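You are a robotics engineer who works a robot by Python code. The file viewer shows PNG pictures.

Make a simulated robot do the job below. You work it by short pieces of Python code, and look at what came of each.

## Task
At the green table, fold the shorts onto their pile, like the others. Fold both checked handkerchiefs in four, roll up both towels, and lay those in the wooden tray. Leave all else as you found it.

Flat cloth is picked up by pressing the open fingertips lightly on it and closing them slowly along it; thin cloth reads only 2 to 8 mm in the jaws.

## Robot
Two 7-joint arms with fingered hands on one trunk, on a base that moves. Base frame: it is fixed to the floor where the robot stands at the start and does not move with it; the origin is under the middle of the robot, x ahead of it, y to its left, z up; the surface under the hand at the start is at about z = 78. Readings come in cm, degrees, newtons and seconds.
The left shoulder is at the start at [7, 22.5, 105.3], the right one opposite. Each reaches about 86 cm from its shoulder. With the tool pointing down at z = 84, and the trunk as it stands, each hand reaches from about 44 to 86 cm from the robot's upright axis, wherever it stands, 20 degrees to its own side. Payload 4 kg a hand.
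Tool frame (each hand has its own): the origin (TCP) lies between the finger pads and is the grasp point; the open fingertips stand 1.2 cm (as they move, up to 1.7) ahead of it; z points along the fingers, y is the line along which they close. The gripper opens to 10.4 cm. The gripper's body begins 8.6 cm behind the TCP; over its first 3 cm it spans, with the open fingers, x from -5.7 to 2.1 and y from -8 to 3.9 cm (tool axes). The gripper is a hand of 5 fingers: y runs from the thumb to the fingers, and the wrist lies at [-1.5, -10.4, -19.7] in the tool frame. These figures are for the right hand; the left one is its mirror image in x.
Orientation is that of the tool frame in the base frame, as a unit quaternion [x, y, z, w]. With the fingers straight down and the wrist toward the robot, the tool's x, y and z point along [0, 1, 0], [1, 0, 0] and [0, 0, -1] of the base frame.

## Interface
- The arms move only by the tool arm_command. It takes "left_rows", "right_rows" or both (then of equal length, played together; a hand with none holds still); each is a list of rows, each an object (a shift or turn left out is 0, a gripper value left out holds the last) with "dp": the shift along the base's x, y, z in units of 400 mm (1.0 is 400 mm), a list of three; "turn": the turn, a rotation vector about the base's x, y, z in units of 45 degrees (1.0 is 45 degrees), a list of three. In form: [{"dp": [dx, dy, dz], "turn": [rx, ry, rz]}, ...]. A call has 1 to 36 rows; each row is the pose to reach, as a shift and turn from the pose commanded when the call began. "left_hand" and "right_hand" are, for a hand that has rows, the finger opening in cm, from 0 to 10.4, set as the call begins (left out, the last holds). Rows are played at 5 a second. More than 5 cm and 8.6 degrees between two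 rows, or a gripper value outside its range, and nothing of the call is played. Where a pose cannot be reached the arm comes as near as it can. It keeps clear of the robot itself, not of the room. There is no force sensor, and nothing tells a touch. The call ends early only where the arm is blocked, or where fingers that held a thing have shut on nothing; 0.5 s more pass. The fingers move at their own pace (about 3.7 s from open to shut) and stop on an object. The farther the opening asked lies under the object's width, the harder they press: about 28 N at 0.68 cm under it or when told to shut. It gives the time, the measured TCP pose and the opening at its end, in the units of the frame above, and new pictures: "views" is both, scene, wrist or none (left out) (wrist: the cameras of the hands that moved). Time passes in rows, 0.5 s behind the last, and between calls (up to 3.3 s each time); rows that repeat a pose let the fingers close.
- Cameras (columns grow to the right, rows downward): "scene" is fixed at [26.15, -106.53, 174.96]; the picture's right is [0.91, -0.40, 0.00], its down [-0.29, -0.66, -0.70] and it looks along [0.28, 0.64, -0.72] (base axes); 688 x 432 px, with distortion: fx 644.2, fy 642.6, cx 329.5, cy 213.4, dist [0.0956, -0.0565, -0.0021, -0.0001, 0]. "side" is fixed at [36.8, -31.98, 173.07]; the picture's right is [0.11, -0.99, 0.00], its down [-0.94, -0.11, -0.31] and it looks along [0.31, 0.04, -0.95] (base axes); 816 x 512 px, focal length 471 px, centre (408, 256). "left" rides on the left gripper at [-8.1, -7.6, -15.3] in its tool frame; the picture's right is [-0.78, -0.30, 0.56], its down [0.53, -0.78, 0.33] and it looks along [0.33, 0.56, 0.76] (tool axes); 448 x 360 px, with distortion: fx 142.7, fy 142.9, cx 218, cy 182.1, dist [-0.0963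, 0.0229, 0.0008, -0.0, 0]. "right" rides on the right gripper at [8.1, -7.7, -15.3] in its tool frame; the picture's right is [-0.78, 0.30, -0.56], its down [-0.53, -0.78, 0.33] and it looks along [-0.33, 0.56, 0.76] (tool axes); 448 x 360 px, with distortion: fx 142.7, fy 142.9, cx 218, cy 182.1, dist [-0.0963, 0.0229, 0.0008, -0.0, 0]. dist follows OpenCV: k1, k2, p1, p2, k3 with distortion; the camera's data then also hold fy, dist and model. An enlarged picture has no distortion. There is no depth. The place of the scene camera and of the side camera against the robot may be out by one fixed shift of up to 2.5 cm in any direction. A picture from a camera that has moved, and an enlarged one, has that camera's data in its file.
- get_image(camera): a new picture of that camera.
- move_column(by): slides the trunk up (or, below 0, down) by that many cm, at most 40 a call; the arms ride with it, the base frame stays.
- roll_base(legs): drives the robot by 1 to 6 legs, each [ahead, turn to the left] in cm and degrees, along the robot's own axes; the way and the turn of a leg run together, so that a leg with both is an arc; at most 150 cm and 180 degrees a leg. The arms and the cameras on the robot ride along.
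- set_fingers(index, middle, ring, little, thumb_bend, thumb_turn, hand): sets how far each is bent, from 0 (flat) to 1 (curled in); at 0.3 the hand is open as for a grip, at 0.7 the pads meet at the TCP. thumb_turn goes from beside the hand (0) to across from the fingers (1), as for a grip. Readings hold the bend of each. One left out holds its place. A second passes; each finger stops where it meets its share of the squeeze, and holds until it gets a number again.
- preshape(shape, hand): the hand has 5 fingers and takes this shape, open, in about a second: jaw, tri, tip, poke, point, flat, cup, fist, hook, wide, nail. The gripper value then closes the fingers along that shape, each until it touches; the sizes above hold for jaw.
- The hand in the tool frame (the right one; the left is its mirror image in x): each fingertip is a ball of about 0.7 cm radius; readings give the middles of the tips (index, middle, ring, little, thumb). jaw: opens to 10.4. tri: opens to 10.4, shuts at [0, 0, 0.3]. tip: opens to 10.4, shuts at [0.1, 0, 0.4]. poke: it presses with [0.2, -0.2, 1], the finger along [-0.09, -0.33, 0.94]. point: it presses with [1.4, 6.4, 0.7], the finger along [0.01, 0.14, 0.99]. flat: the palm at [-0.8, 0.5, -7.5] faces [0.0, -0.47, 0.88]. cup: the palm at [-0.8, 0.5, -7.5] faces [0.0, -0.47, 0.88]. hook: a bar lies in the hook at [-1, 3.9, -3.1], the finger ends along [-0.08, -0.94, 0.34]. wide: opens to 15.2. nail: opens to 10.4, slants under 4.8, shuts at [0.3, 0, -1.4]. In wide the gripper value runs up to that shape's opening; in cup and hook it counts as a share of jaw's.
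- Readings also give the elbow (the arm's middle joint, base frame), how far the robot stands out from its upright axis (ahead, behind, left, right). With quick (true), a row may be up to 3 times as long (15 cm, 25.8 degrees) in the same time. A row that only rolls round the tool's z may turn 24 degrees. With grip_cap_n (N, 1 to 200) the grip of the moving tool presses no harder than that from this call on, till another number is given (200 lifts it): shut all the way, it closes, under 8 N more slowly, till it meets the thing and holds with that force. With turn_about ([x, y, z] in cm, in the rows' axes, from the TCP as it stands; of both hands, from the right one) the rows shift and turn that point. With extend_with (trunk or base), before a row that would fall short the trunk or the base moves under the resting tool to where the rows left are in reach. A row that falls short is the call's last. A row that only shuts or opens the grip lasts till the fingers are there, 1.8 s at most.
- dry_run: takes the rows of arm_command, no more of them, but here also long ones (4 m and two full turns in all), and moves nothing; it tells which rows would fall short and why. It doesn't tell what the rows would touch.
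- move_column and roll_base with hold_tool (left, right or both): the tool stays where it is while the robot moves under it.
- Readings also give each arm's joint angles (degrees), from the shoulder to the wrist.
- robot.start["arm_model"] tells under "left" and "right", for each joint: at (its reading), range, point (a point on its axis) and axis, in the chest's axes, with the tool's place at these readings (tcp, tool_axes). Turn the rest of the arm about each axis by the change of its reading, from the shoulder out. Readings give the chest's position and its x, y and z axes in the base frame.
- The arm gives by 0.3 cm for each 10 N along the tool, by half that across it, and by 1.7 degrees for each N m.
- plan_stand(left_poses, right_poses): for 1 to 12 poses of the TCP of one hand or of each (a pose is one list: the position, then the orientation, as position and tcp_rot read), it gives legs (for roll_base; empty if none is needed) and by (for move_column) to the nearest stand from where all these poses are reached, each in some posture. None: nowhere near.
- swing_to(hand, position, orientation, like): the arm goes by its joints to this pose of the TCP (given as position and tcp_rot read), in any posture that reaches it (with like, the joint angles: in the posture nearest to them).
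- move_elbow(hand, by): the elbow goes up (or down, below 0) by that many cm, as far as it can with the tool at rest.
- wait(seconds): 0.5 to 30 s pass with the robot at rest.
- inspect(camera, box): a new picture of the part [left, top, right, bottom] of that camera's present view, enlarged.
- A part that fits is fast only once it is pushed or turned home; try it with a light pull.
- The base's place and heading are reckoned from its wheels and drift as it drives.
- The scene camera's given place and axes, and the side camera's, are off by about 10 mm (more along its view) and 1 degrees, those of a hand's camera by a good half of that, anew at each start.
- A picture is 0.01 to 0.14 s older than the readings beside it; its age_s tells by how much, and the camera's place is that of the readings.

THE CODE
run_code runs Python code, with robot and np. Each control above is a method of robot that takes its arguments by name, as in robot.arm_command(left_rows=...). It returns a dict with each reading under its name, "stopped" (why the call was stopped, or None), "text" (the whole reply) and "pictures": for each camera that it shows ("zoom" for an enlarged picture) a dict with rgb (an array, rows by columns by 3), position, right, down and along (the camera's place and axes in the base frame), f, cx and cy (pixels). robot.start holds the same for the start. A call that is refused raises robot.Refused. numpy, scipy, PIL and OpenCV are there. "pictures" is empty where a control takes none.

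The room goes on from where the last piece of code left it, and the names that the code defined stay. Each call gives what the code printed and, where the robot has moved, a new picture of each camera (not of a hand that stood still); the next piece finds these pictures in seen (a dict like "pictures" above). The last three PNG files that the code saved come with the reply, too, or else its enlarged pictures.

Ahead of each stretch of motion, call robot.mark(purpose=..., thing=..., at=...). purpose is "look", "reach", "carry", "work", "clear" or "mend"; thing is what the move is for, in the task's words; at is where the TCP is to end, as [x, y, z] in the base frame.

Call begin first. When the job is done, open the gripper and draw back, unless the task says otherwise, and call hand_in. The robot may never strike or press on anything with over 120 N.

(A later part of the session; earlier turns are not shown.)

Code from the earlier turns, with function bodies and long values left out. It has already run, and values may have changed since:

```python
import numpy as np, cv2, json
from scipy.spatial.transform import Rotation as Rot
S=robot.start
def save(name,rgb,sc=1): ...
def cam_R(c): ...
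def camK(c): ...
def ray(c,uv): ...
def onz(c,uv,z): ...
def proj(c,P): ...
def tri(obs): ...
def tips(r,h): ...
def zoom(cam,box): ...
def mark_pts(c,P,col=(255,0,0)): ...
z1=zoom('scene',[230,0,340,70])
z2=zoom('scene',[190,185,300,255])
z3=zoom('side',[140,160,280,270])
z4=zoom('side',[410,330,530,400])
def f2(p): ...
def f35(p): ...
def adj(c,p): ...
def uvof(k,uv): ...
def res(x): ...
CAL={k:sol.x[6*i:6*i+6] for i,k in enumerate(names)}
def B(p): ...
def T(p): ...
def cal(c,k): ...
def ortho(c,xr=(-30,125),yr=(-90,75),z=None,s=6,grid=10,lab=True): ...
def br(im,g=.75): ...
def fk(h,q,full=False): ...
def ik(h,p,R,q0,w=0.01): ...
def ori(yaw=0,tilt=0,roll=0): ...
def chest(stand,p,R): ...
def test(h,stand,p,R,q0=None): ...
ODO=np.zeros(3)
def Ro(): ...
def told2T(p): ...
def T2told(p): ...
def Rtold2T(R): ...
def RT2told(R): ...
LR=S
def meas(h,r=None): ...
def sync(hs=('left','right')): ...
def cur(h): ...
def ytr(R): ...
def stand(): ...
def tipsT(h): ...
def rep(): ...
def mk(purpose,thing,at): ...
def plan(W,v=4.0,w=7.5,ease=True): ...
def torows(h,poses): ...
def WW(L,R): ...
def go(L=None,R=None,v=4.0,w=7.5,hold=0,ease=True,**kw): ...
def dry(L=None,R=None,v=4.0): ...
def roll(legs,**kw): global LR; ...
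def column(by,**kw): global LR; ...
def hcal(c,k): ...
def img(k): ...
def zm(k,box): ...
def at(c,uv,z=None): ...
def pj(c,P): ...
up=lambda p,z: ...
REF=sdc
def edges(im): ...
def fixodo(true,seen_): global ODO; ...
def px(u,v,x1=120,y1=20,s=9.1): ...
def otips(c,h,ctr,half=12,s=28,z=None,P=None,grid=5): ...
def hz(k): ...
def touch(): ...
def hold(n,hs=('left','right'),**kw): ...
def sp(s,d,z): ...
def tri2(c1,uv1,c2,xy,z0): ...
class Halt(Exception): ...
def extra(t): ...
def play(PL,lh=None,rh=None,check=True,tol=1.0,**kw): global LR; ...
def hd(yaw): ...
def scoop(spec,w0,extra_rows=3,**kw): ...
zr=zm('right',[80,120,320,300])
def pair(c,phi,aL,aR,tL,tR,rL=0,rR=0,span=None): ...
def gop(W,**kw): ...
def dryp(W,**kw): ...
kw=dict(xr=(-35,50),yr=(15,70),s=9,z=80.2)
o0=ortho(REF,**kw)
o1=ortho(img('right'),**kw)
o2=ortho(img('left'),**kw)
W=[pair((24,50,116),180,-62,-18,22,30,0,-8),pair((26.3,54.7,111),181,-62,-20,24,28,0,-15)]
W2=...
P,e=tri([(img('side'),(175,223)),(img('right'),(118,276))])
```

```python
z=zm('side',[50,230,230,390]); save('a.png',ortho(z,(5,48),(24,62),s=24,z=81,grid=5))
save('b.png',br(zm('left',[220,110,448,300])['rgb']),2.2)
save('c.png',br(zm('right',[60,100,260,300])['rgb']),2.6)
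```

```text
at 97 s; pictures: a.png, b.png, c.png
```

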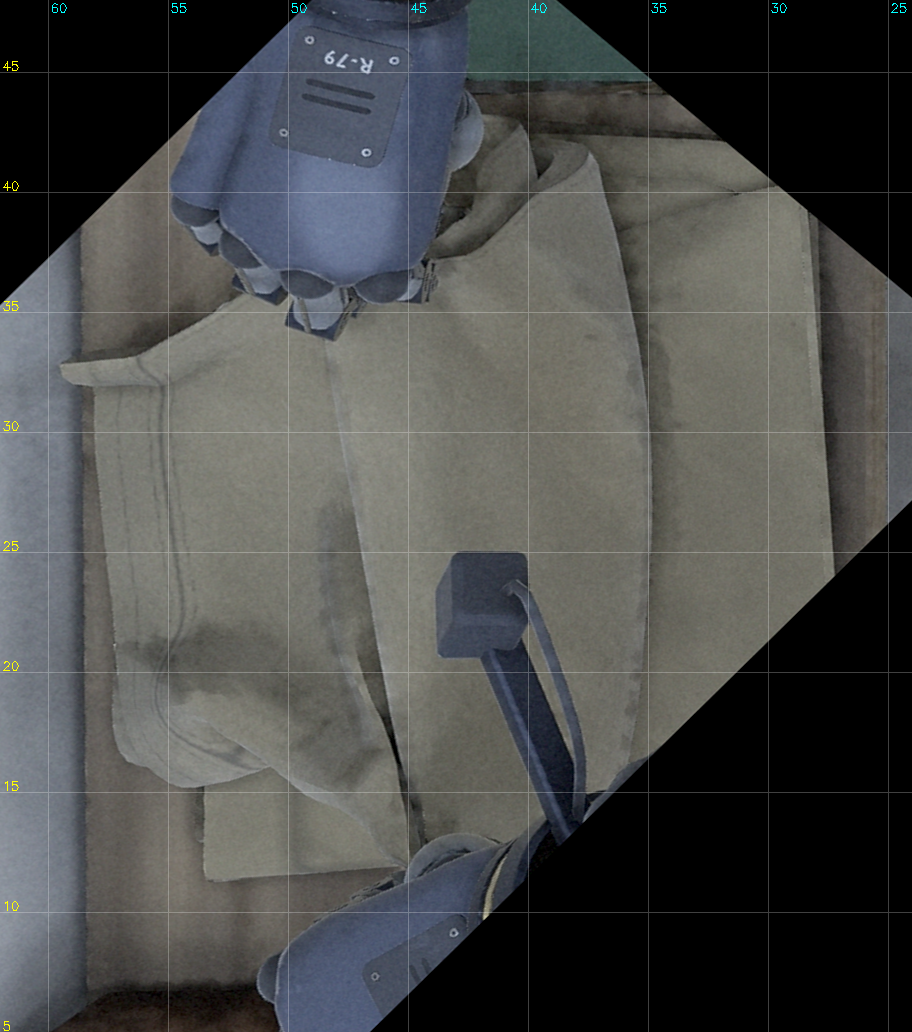

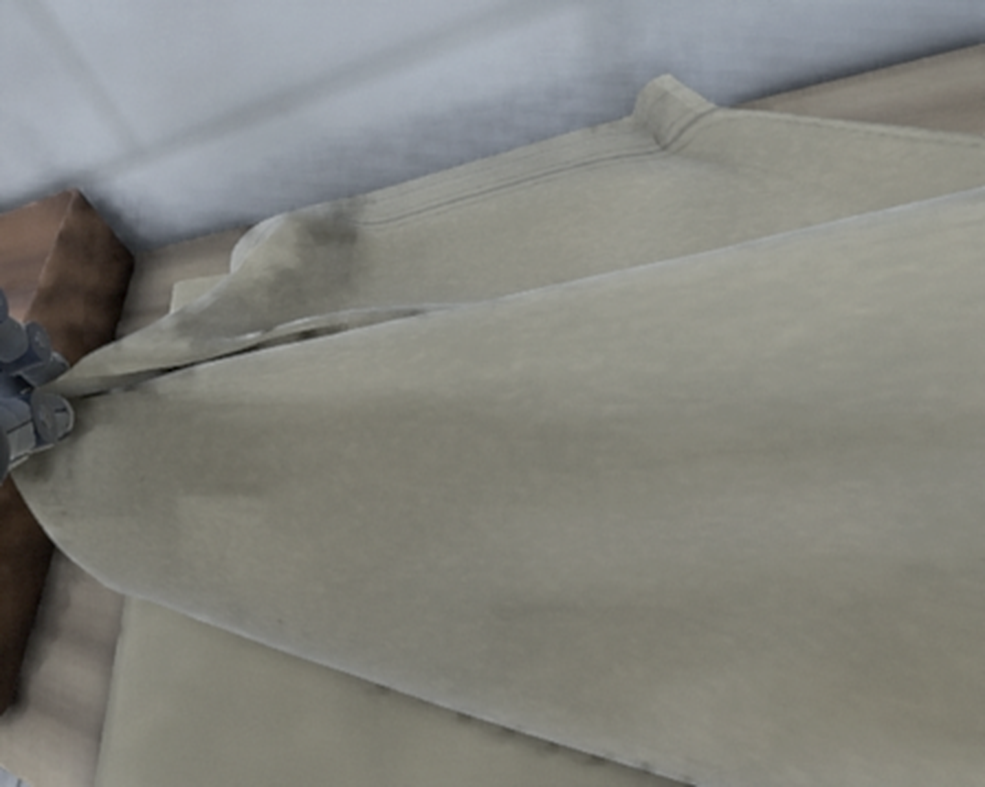

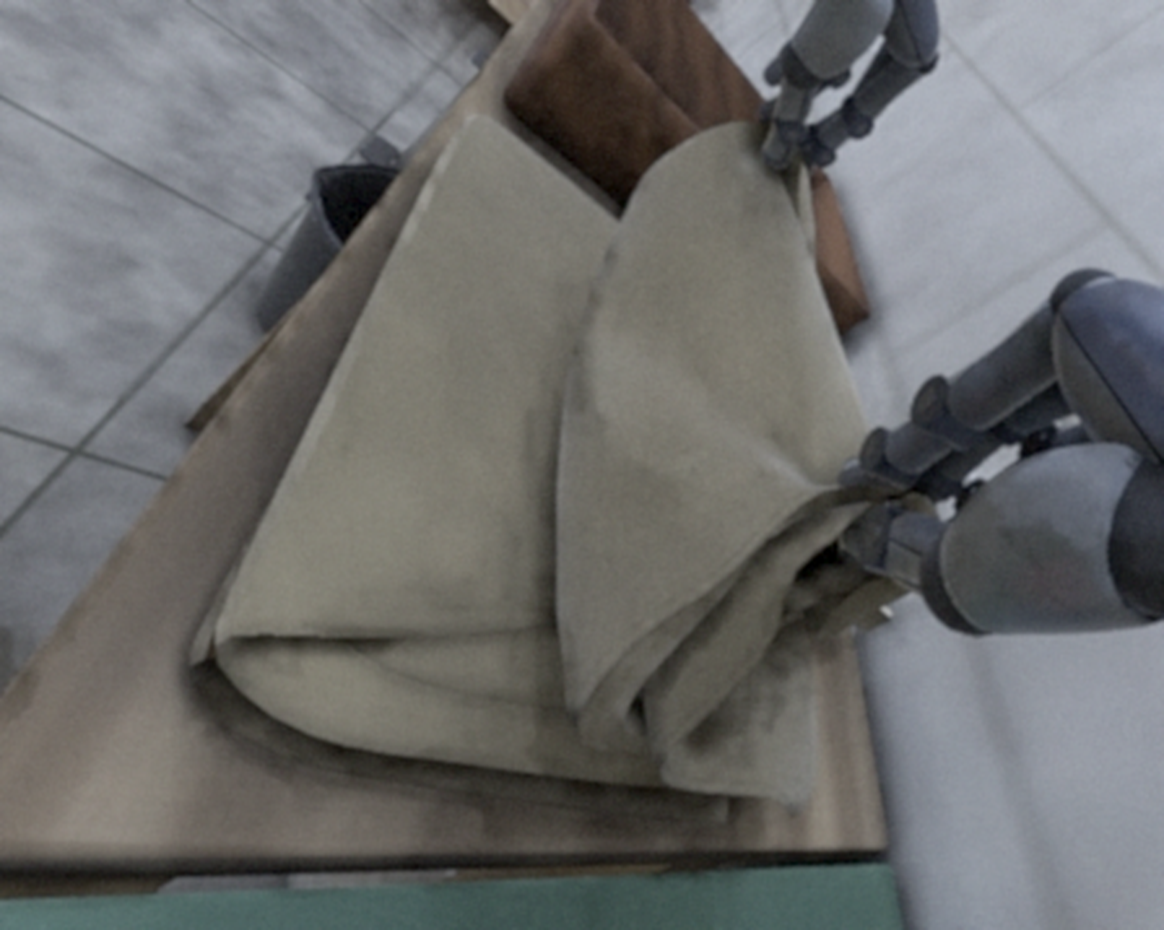

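```python
W3=[pair((26.4,32,87.5),182,-52,-15,16,30,0,-15),pair((26.6,28.4,84),182,-45,-10,12,32,0,-20),pair((26.7,28.2,82.6),182,-42,-8,10,32,0,-20)]
dryp(W3)
gop(W3,v=[2,1.5,1],w=4); rep()
z=zm('side',[50,230,290,450]); save('a.png',ortho(z,(5,48),(22,62),s=22,z=81,grid=5))
save('b.png',np.hstack([br(zm('left',[160,80,448,300])['rgb']),br(zm('right',[60,100,300,300])['rgb'])]),1.6)
```

```text
5 rows: every row is in reach
left fingertips at the last pose, as now bent (base frame): [[28.3, 12.9, 82.3], [26.9, 12.4, 82.2], [25.0, 11.5, 82.7], [23.5, 11.0, 84.0], [28.0, 11.4, 82.2]]
right fingertips at the last pose, as now bent (base frame): [[45.8, -1.7, 82.3], [47.2, -0.5, 82.8], [48.6, 0.1, 83.5], [49.6, 0.5, 85.1], [47.4, -1.9, 82.0]]
left [15.06 27.96 83.52] ytr [140.   10.5  -1. ] err [0.21 0.18 0.92] w 0.0 q [  26.    9.  -79.  100.  -18. -115.  108.] elb [ -4.   6. 100.]
right [38.5  28.53 82.95] ytr [174.   32.5 -20.3] err [-0.04 -0.08  0.35] w 0.0 q [ -23.   31.    1.  100.  105.  -59. -116.] elb [ 64.  -5. 103.]
stand [ 25.13 -10.26 101.07 129.35] t 99.3 stopped: None
at 100 s; pictures: scene, right, left, side, a.png, b.png
```

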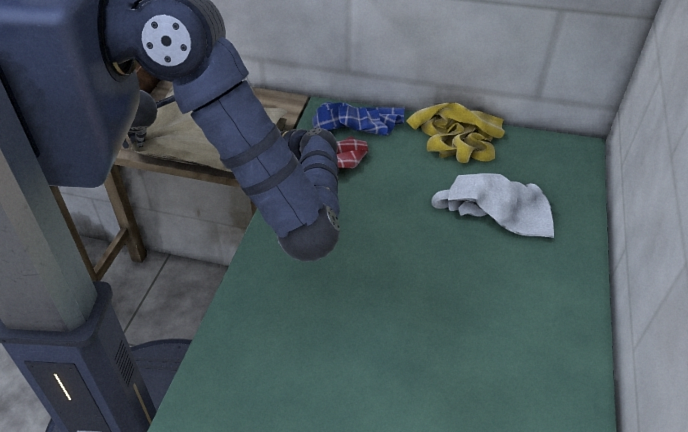

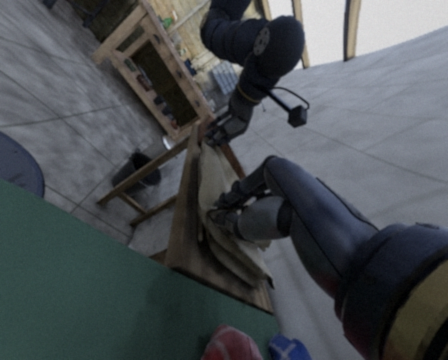

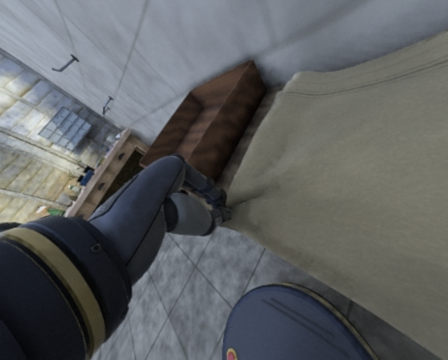

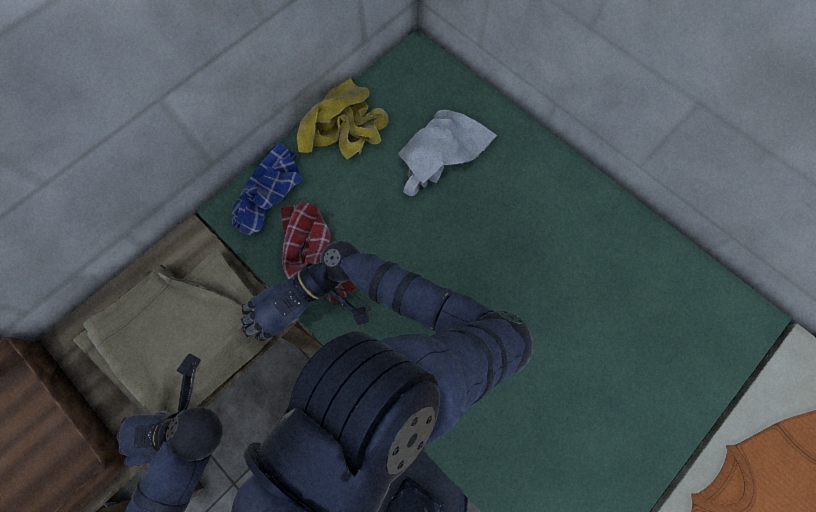

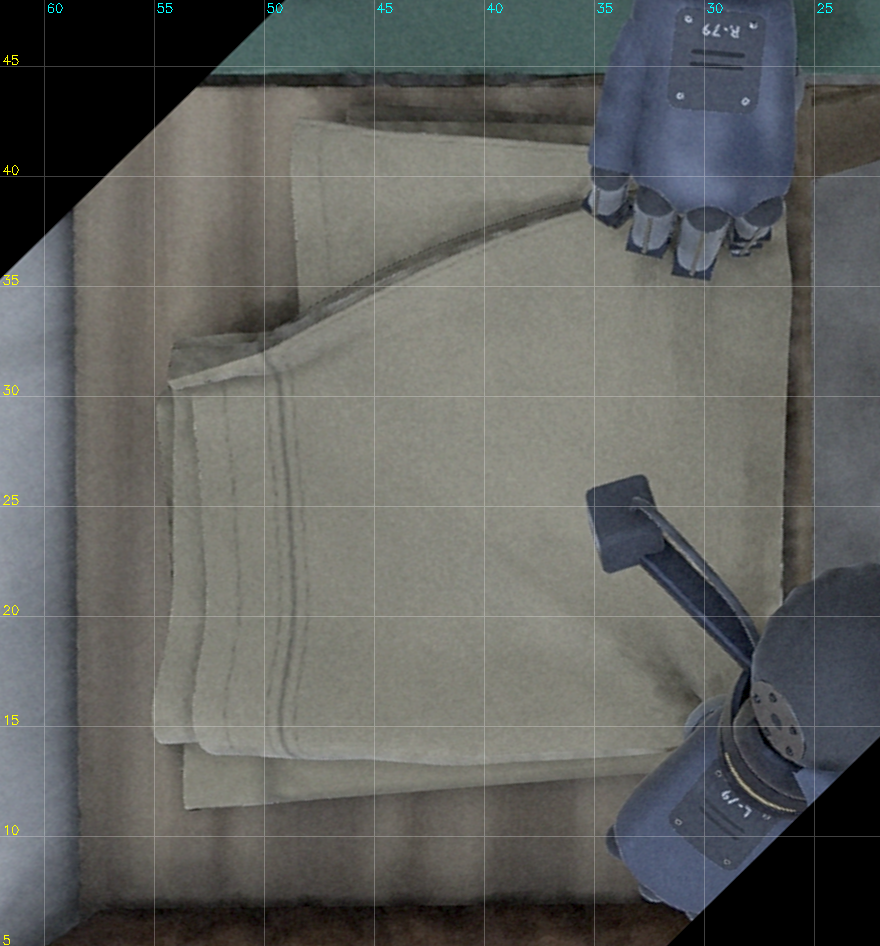

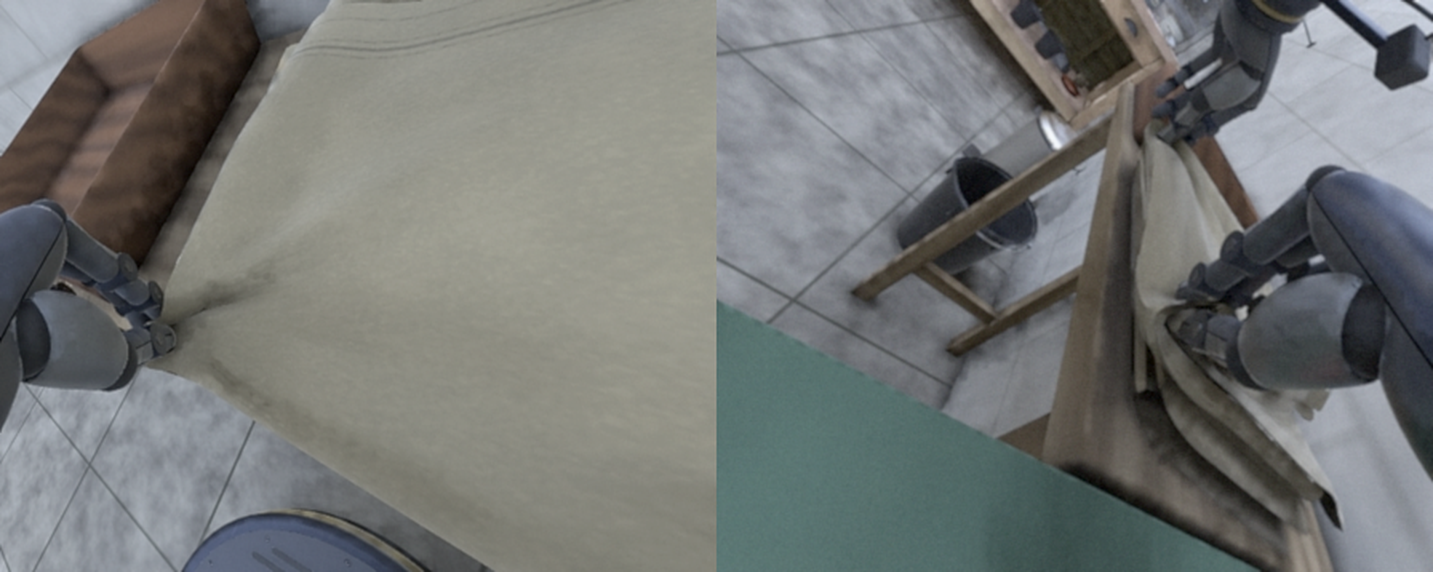

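```python
print(LR['left_bend'],LR['left_fingertips'])
pl,Rl=meas('left'); pr,Rr=meas('right')
mk('clear','shorts',pl+[0,-2,12])
go([(pl+[-.3,.2,.3],ori(138,12))],[(pr+[.4,0,.5],Rr)],v=.15,lh=2.4,rh=2.4,ease=False,hold=1)
go([(pl+[-1.2,0,2.5],ori(130,16)),(pl+[-1,-1,12],ori(105,18))],[(pr+[3.5,0,1.2],ori(172,30,-15)),(pr+[7,0,12],ori(135,15,0))],v=[1.2,3]); rep()
z=zm('side',[50,230,290,450]); save('a.png',ortho(z,(5,48),(22,62),s=22,z=81,grid=5))
save('b.png',np.hstack([br(zm('left',[160,80,448,300])['rgb']),br(zm('right',[0,60,300,320])['rgb'])]),1.6)
```

```text
[0.66, 0.7, 0.72, 0.72, 0.71, 1.0] [[-0.8, 0.77, 0.55], [0.62, 0.37, 0.66], [2.73, 0.01, -0.07], [4.26, 0.16, -1.35], [-0.18, -0.81, 0.27]]
left [13.99 26.85 95.53] ytr [104.7  18.   -0.1] err [-0.07 -0.11  0.01] w 2.56 q [  25.   24.  -76.  132.  -26. -104.   74.] elb [-12.   4. 101.]
right [45.41 28.45 95.01] ytr [135.   15.1  -0.1] err [-0.09 -0.09  0.06] w 2.63 q [-41.  41.  20. 136.  63. -47. -24.] elb [ 70.  -9. 110.]
stand [ 25.14 -10.03 101.07 129.26] t 105.9 stopped: None
at 106 s; pictures: scene, right, left, side, a.png, b.png
```

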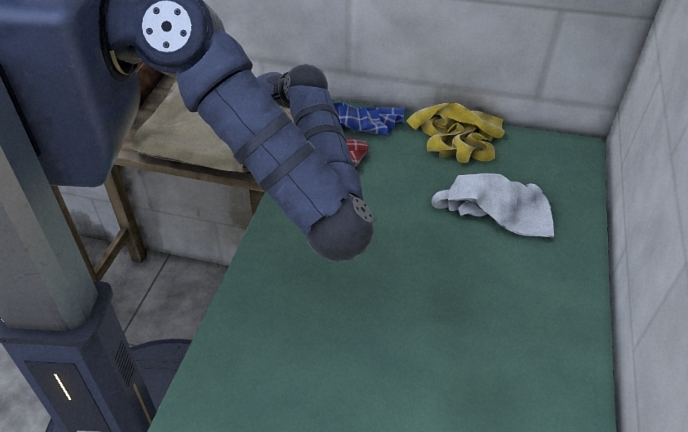

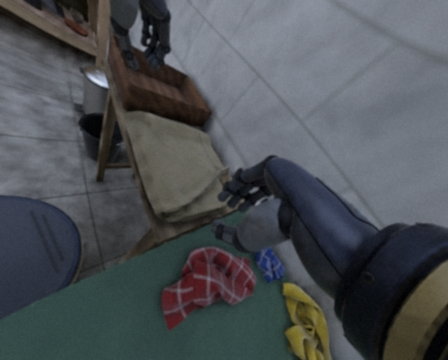

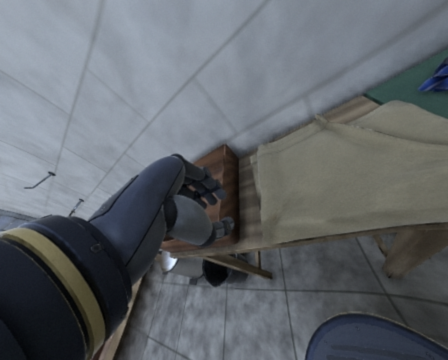

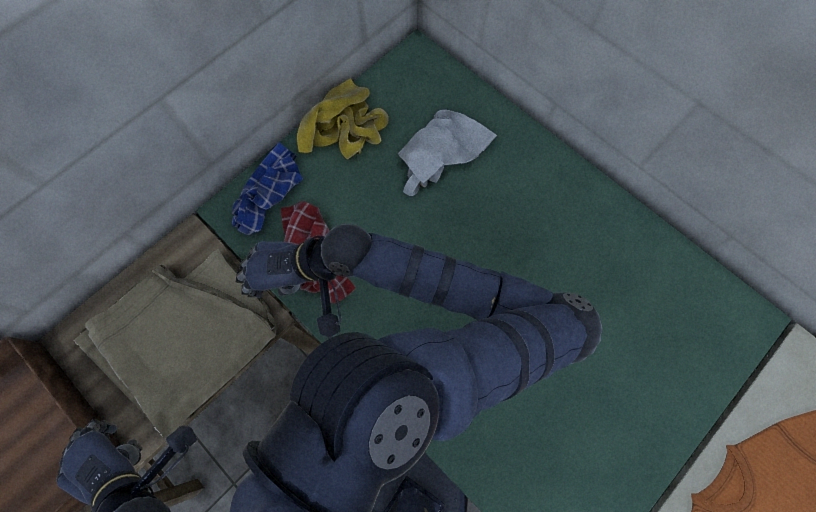

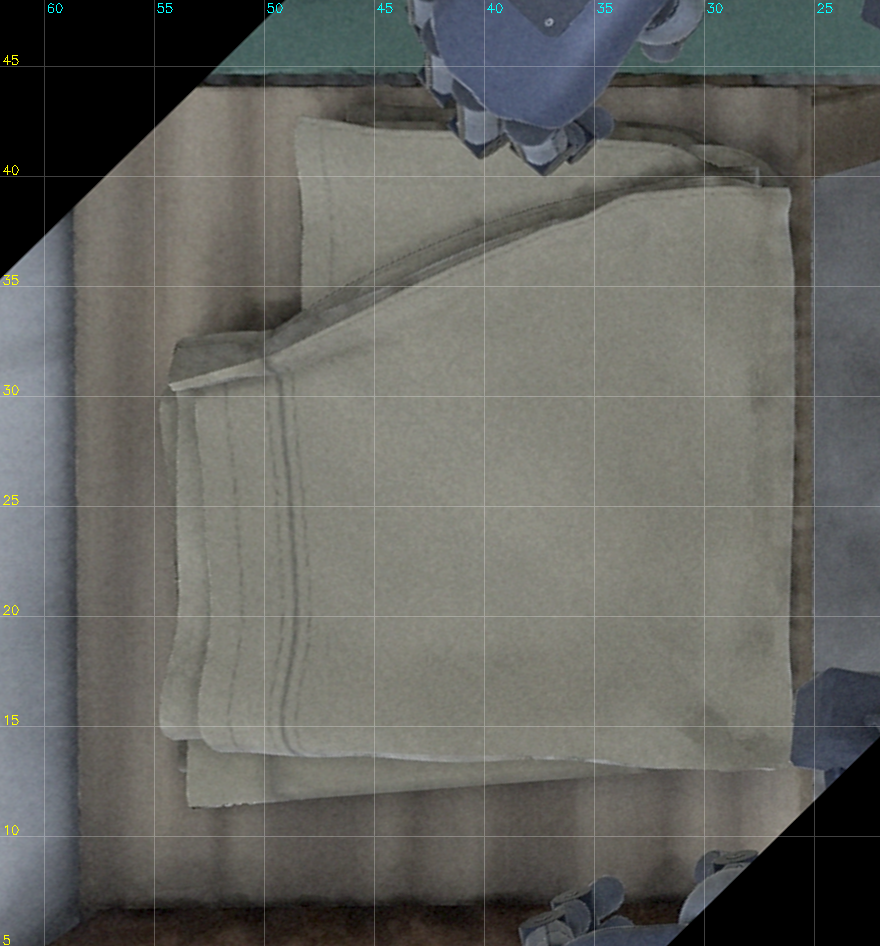

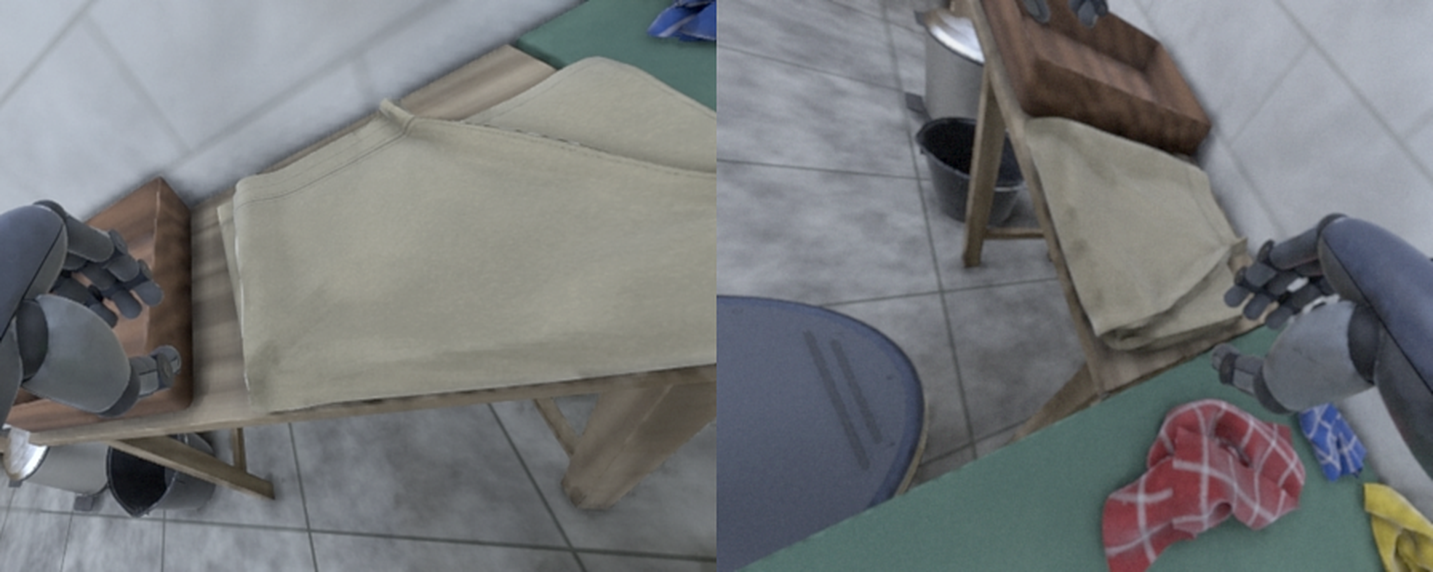

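```python
mk('reach','red handkerchief',(57,22,80))
roll([[0,-130],[-18.2,29]]); rep()
zs=zm('side',[265,190,375,315]); zc=zm('scene',[280,128,380,215])
save('a.png',ortho(zs,(44,70),(18,52),s=36,z=80,grid=5)); save('b.png',br(zc['rgb']),2.2)
kw=dict(xr=(35,85),yr=(-30,62),s=8,z=78.3)
save('c.png',np.vstack([ortho(img('side'),**kw),ortho(img('left'),**kw),ortho(img('right'),**kw)]))
```

```text
left [46.13 -1.92 95.59] ytr [ 3.  18.  -0.2] err [0. 0. 0.] w 2.56 q [  25.   23.  -76.  132.  -26. -104.   74.] elb [ 29.  28. 101.]
right [ 41.24 -32.99  94.99] ytr [33.2 15.   0.1] err [0. 0. 0.] w 2.63 q [-41.  41.  20. 136.  63. -47. -24.] elb [ -1. -50. 110.]
stand [  7.67  -5.2   -0.83 129.26] t 113.4 stopped: None
at 113 s; pictures: scene, right, left, side, a.png, b.png, c.png
```

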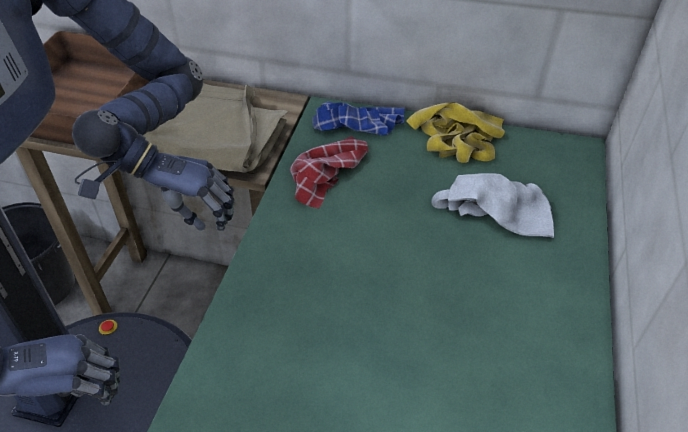

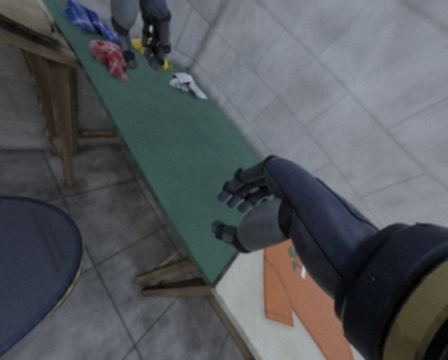

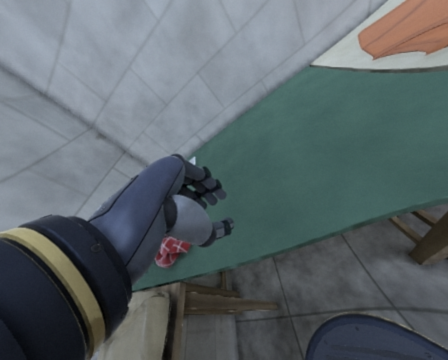

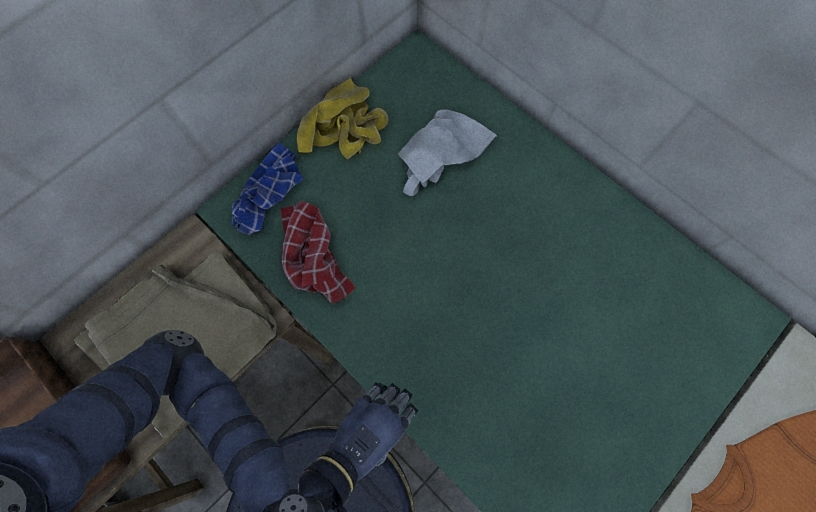

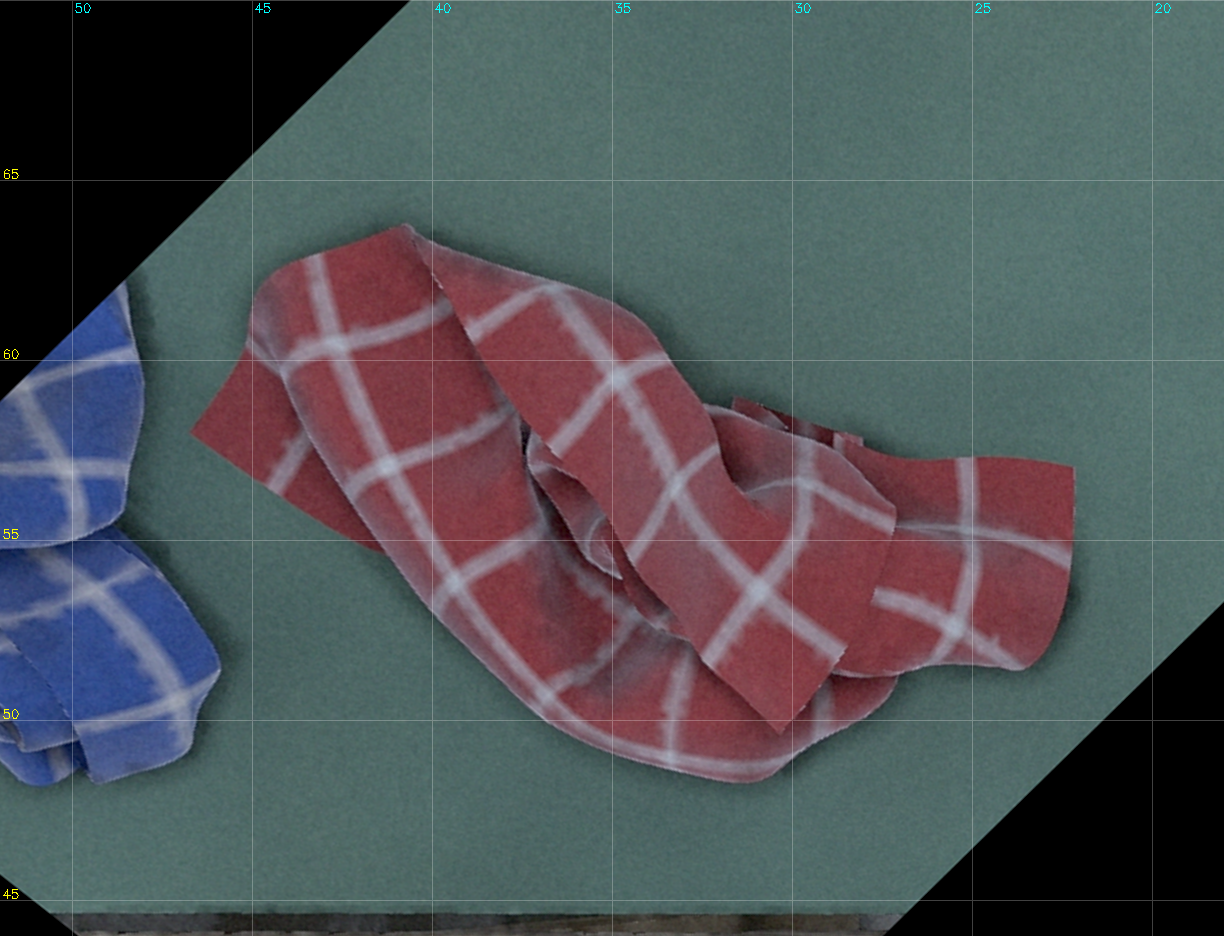

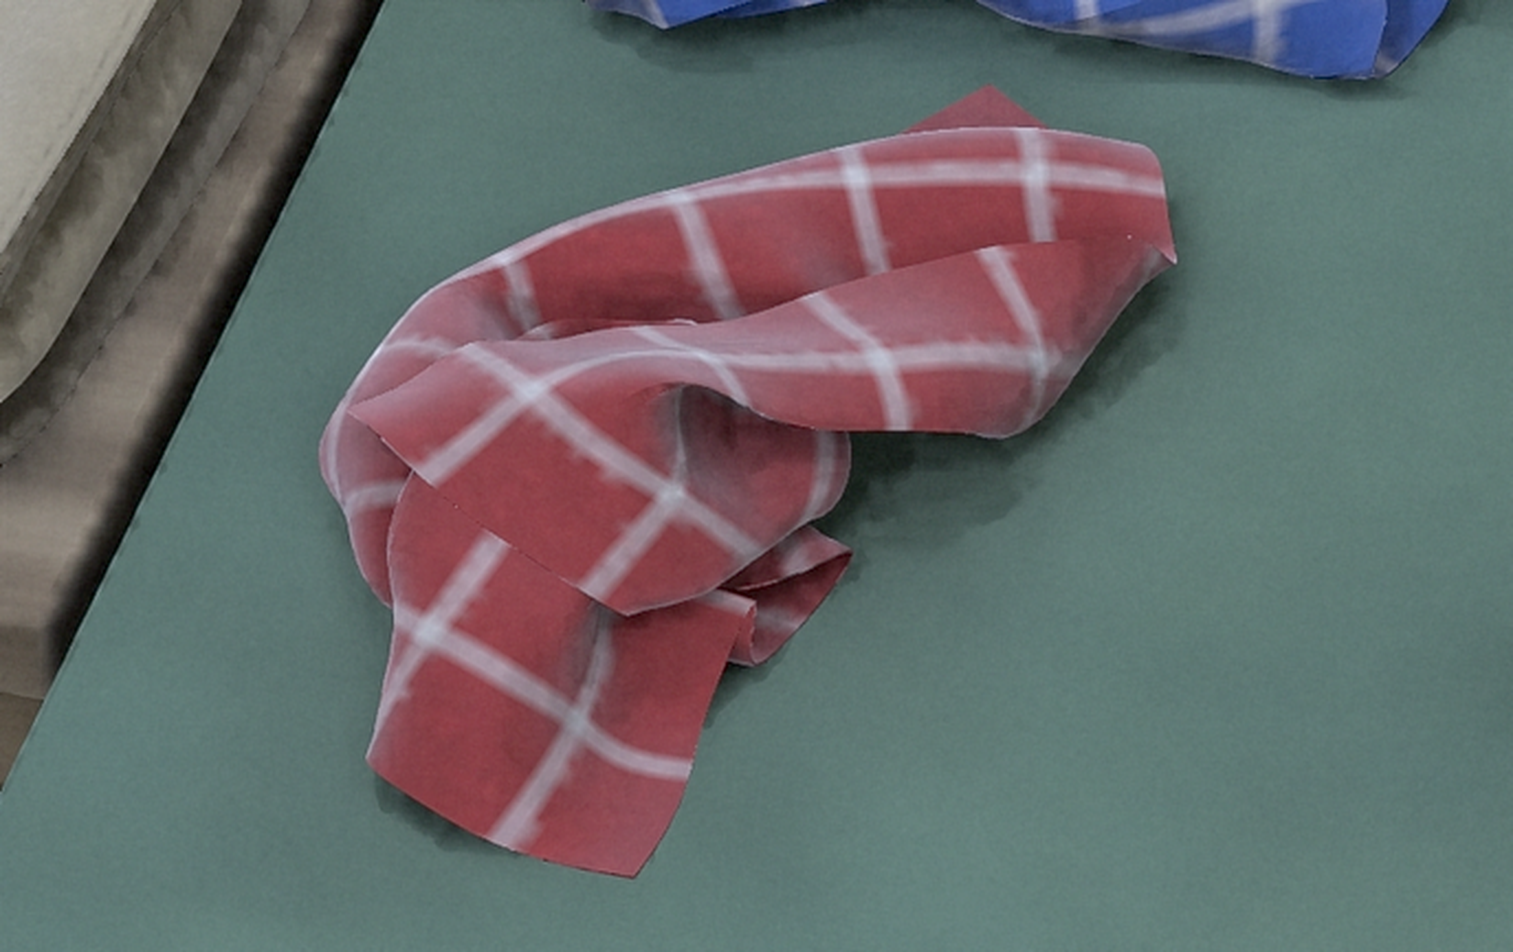

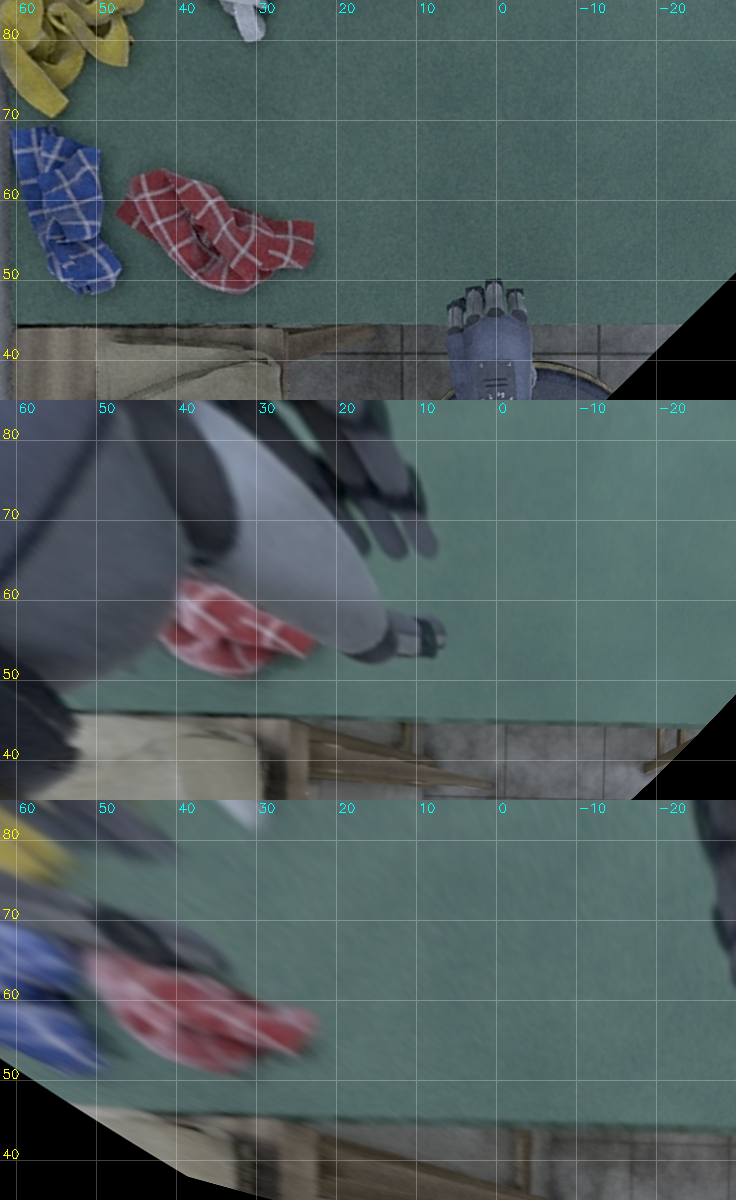

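```python
def oxy(u,v,x1,y1,s): return (x1-v/s,y1-u/s)
for k,(a,b) in dict(C=((350,413),(780,733)),A=((636,877),(1075,467)),B=((991,86),(191,432)),Cx=((533,388),(760,592)),Cx2=((673,493),(805,483)),Ax=((575,718),(968,531)),Ax2=((428,636),(957,628)),Ce1=((468,346),(709,663)),Ce2=((426,477),(840,652)),band=((343,500),(822,728))).items():
    print(k,tri2(zc,np.array(a)/2.2,zs,oxy(*b,70,52,36),80))
def tool0(h,P): return Rot.from_quat(S[h+'_tcp_rot']).inv().apply(P-np.array(S[h+'_position']))
P,e=tri([(adj(z2,CAL['scene']),(313,20)),(adj(z4,CAL['side']),(457,484))]); m1=tool0('right',P); print(m1,e)
P,e=tri([(adj(z1,CAL['scene']),(336,9)),(adj(z3,CAL['side']),(272,151))]); m2=tool0('left',P); print(m2,e)
MK={'right':np.array([m2*[-1,1,1],m1]),'left':np.array([m2,m1*[-1,1,1]])}   # front screws: index side, little side
def markers(h):
    p,R=meas(h); return p+MK[h]@R.T
for h,z_ in(('left',z3),('right',z4)):
    print(h,proj(adj(z_,CAL['side']),np.array(S[h+'_position'])+Rot.from_quat(S[h+'_tcp_rot']).apply(MK[h])))
def mzoom(h,cam='side',r=34):
    u,v=pj(img(cam),markers(h).mean(0)); z=zm(cam,[u-r*1.6,v-r,u+r*1.6,v+r]); print(h,'told',pj(z,markers(h)).round(0)); return z
zl=mzoom('left'); save('a.png',mark_pts(zl,B(markers('left'))))
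```

```text
C (array([49.53, 29.47, 82.32]), array([0.04, 0.04]))
A (array([57.2 , 22.63, 78.12]), array([0.04, 0.04]))
B (array([58.15, 47.75, 77.88]), array([0.13, 0.13]))
Cx (array([53.27, 29.48, 83.8 ]), array([0., 0.]))
Cx2 (array([56.29, 28.75, 82.43]), array([0.04, 0.04]))
Ax (array([55.26, 25.27, 79.4 ]), array([0.05, 0.05]))
Ax2 (array([52.44, 25.04, 81.11]), array([0.05, 0.05]))
Ce1 (array([51.43, 31.14, 83.04]), array([0.01, 0.01]))
Ce2 (array([51.68, 27.68, 82.73]), array([0.07, 0.07]))
band (array([49.62, 28.85, 80.64]), array([0.16, 0.16]))
[ -2.36  -0.3  -11.8 ] [0.16 0.16]
[  0.34  -0.08 -11.37] [0.08 0.08]
left [[272.58 148.29]
 [197.76 142.03]]
right [[347.26 451.87]
 [458.89 474.91]]
left told [[463. 294.]
 [364. 229.]]
at 113 s; pictures: a.png
```

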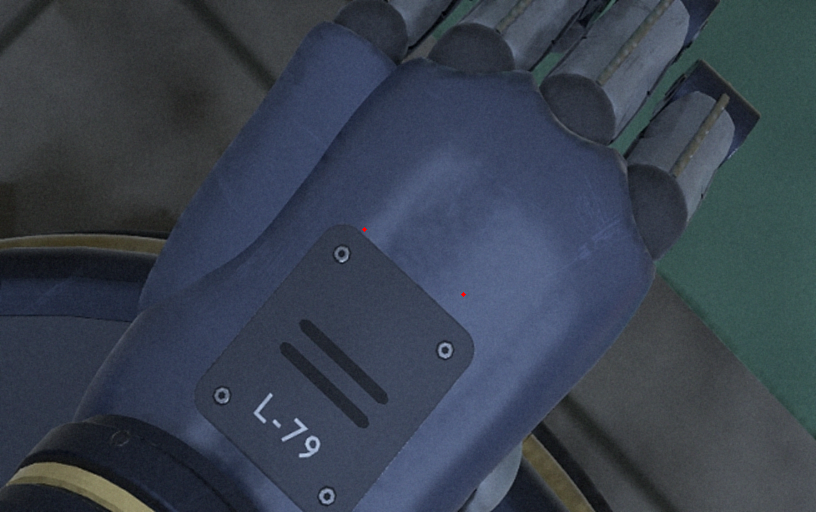

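```python
MK={'right':np.array([[-.12,-.3,-11.6],[-2.45,-.4,-11.6]])}; MK['left']=MK['right']*[-1,1,1]
def rotodo(a):
    global ODO
    st=stand()[:2]; R=Rot.from_euler('z',a,degrees=True).as_matrix()[:2,:2]; ODO=np.r_[R@(ODO[:2]-st)+st,ODO[2]+a]
def seen_mk(h,z,uvs): 
    M=markers(h); return np.array([at(z,uv,m[2]) for uv,m in zip(uvs,M)]),M
rotodo(1.4)
t,m=seen_mk('left',zl,[(445,350),(342,254)]); print(t-m); ODO[:2]+=(t-m).mean(0)[:2]; print(ODO,stand())
GC=np.array([51.2,29.45,83.1]); OC=ori(-5,45)
mk('reach','red handkerchief',GC)
column(-8)
go([((44,14,92),ori(0,30)),(GC+[-5,.4,1.0],OC)],[((46,-18,91),ori(38,8)),((52,-3,90),ori(42,0))],lh=3.2,rh=2.6); rep()
zl=mzoom('left'); zr=mzoom('right'); save('a.png',np.hstack([mark_pts(zl,B(markers('left'))),mark_pts(zr,B(markers('right')))]))
z=zm('left',[150,140,310,280]); save('b.png',mark_pts(z,B(np.array([[49.53,29.47,82.32],[53.27,29.48,83.8],[51.68,27.68,82.73]]))),2)
```

```text
[[-0.49 -1.04  0.  ]
 [-0.39 -0.94  0.  ]]
[-0.15 -0.    0.87] [  7.22  -6.19   0.57 129.26]
Traceback (most recent call last):
  File "code47", line 13, in <module>
    go([((44,14,92),ori(0,30)),(GC+[-5,.4,1.0],OC)],[((46,-18,91),ori(38,8)),((52,-3,90),ori(42,0))],lh=3.2,rh=2.6); rep()
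    ~~^^^^^^^^^^^^^^^^^^^^^^^^^^^^^^^^^^^^^^^^^^^^^^^^^^^^^^^^^^^^^^^^^^^^^^^^^^^^^^^^^^^^^^^^^^^^^^^^^^^^^^^^^^^^^
  File "code9", line 70, in go
    return play(PL,**kw)
  File "code27", line 14, in play
    if not t.startswith('every row is in reach'): raise Halt('dry run (%d rows): '%(b-a)+t)
                                                  ^^^^^^^^^^^^^^^^^^^^^^^^^^^^^^^^^^^^^^^^^
Halt: dry run (10 rows): left hand would fall short: row 3, 4, 5, 6, 7, 8 (row 3: joint 4 at its end (1 is at the shoulder); short by 2.6 cm and 2.0 degrees; another posture of the arm reaches the last pose; with extend_with the robot looks for a place from which the rows are in reach)
left fingertips at the last pose, as now bent (base frame): [[55.5, -7.8, 85.1], [56.7, -6.6, 85.1], [57.6, -5.3, 85.4], [58.2, -3.7, 86.4], [53.9, -5.4, 82.4]]
right fingertips at the last pose, as now bent (base frame): [[40.3, -34.7, 89.5], [40.4, -36.4, 89.5], [40.4, -38.1, 89.9], [40.8, -39.6, 91.1], [36.4, -35.5, 89.7]]
at 115 s; pictures: scene, right, left, side
```

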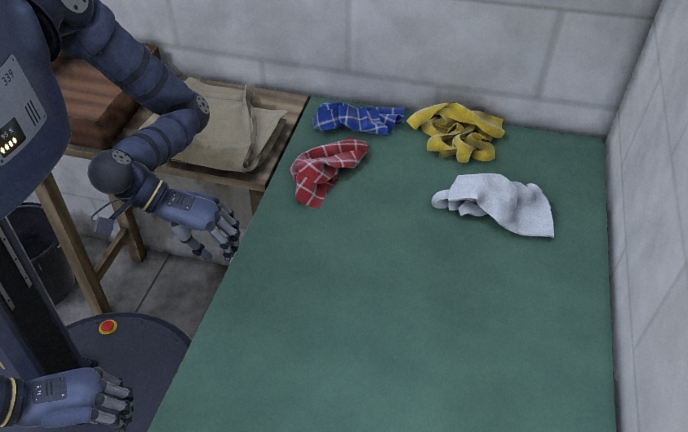

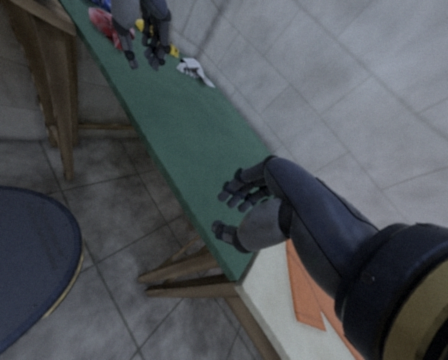

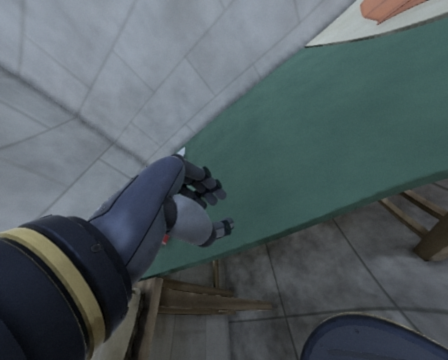

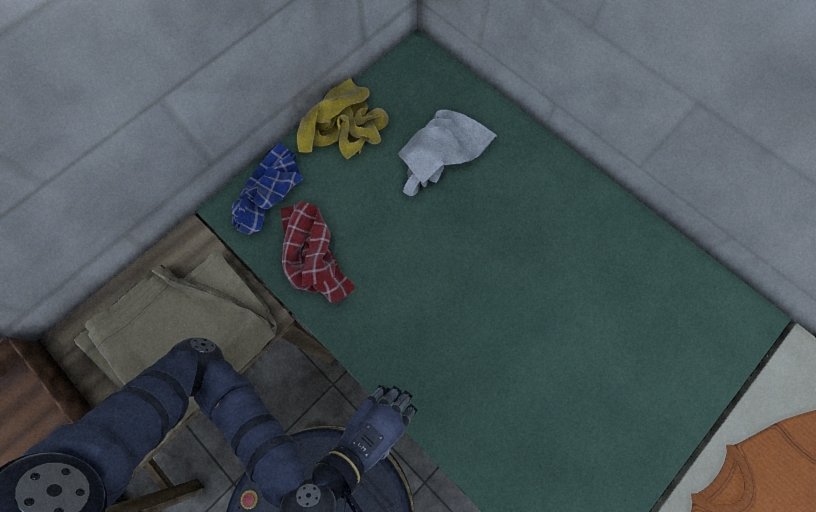

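```python
go([((47,14,86.8),ori(0,36)),(GC+[-5,.4,1.0],OC)],[((46,-18,88),ori(38,8)),((52,-3,88),ori(42,0))],lh=3.2,rh=2.6); rep()
zl=mzoom('left'); zr=mzoom('right'); save('a.png',np.hstack([mark_pts(zl,B(markers('left'))),mark_pts(zr,B(markers('right')))]))
z=zm('left',[150,140,310,280]); save('b.png',mark_pts(z,B(np.array([[49.53,29.47,82.32],[53.27,29.48,83.8],[51.68,27.68,82.73]]))),2)
```

```text
left [46.17 29.83 84.03] ytr [-5.  44.9 -0. ] err [-0.03 -0.02 -0.07] w 3.2 q [ 12.  83. -82. 118. -79. -63. 144.] elb [ 15.  49. 116.]
right [51.96 -3.02 87.91] ytr [42.  -0.  -0.2] err [-0.04 -0.02 -0.09] w 2.59 q [ 26.  11. -45. 115.  21. -87.  13.] elb [ 30. -33.  93.]
stand [  7.31  -6.23   0.57 121.3 ] t 117.5 stopped: None
left told [[443. 292.]
 [386. 220.]]
right told [[354. 257.]
 [471. 267.]]
at 118 s; pictures: scene, right, left, side, a.png, b.png
```

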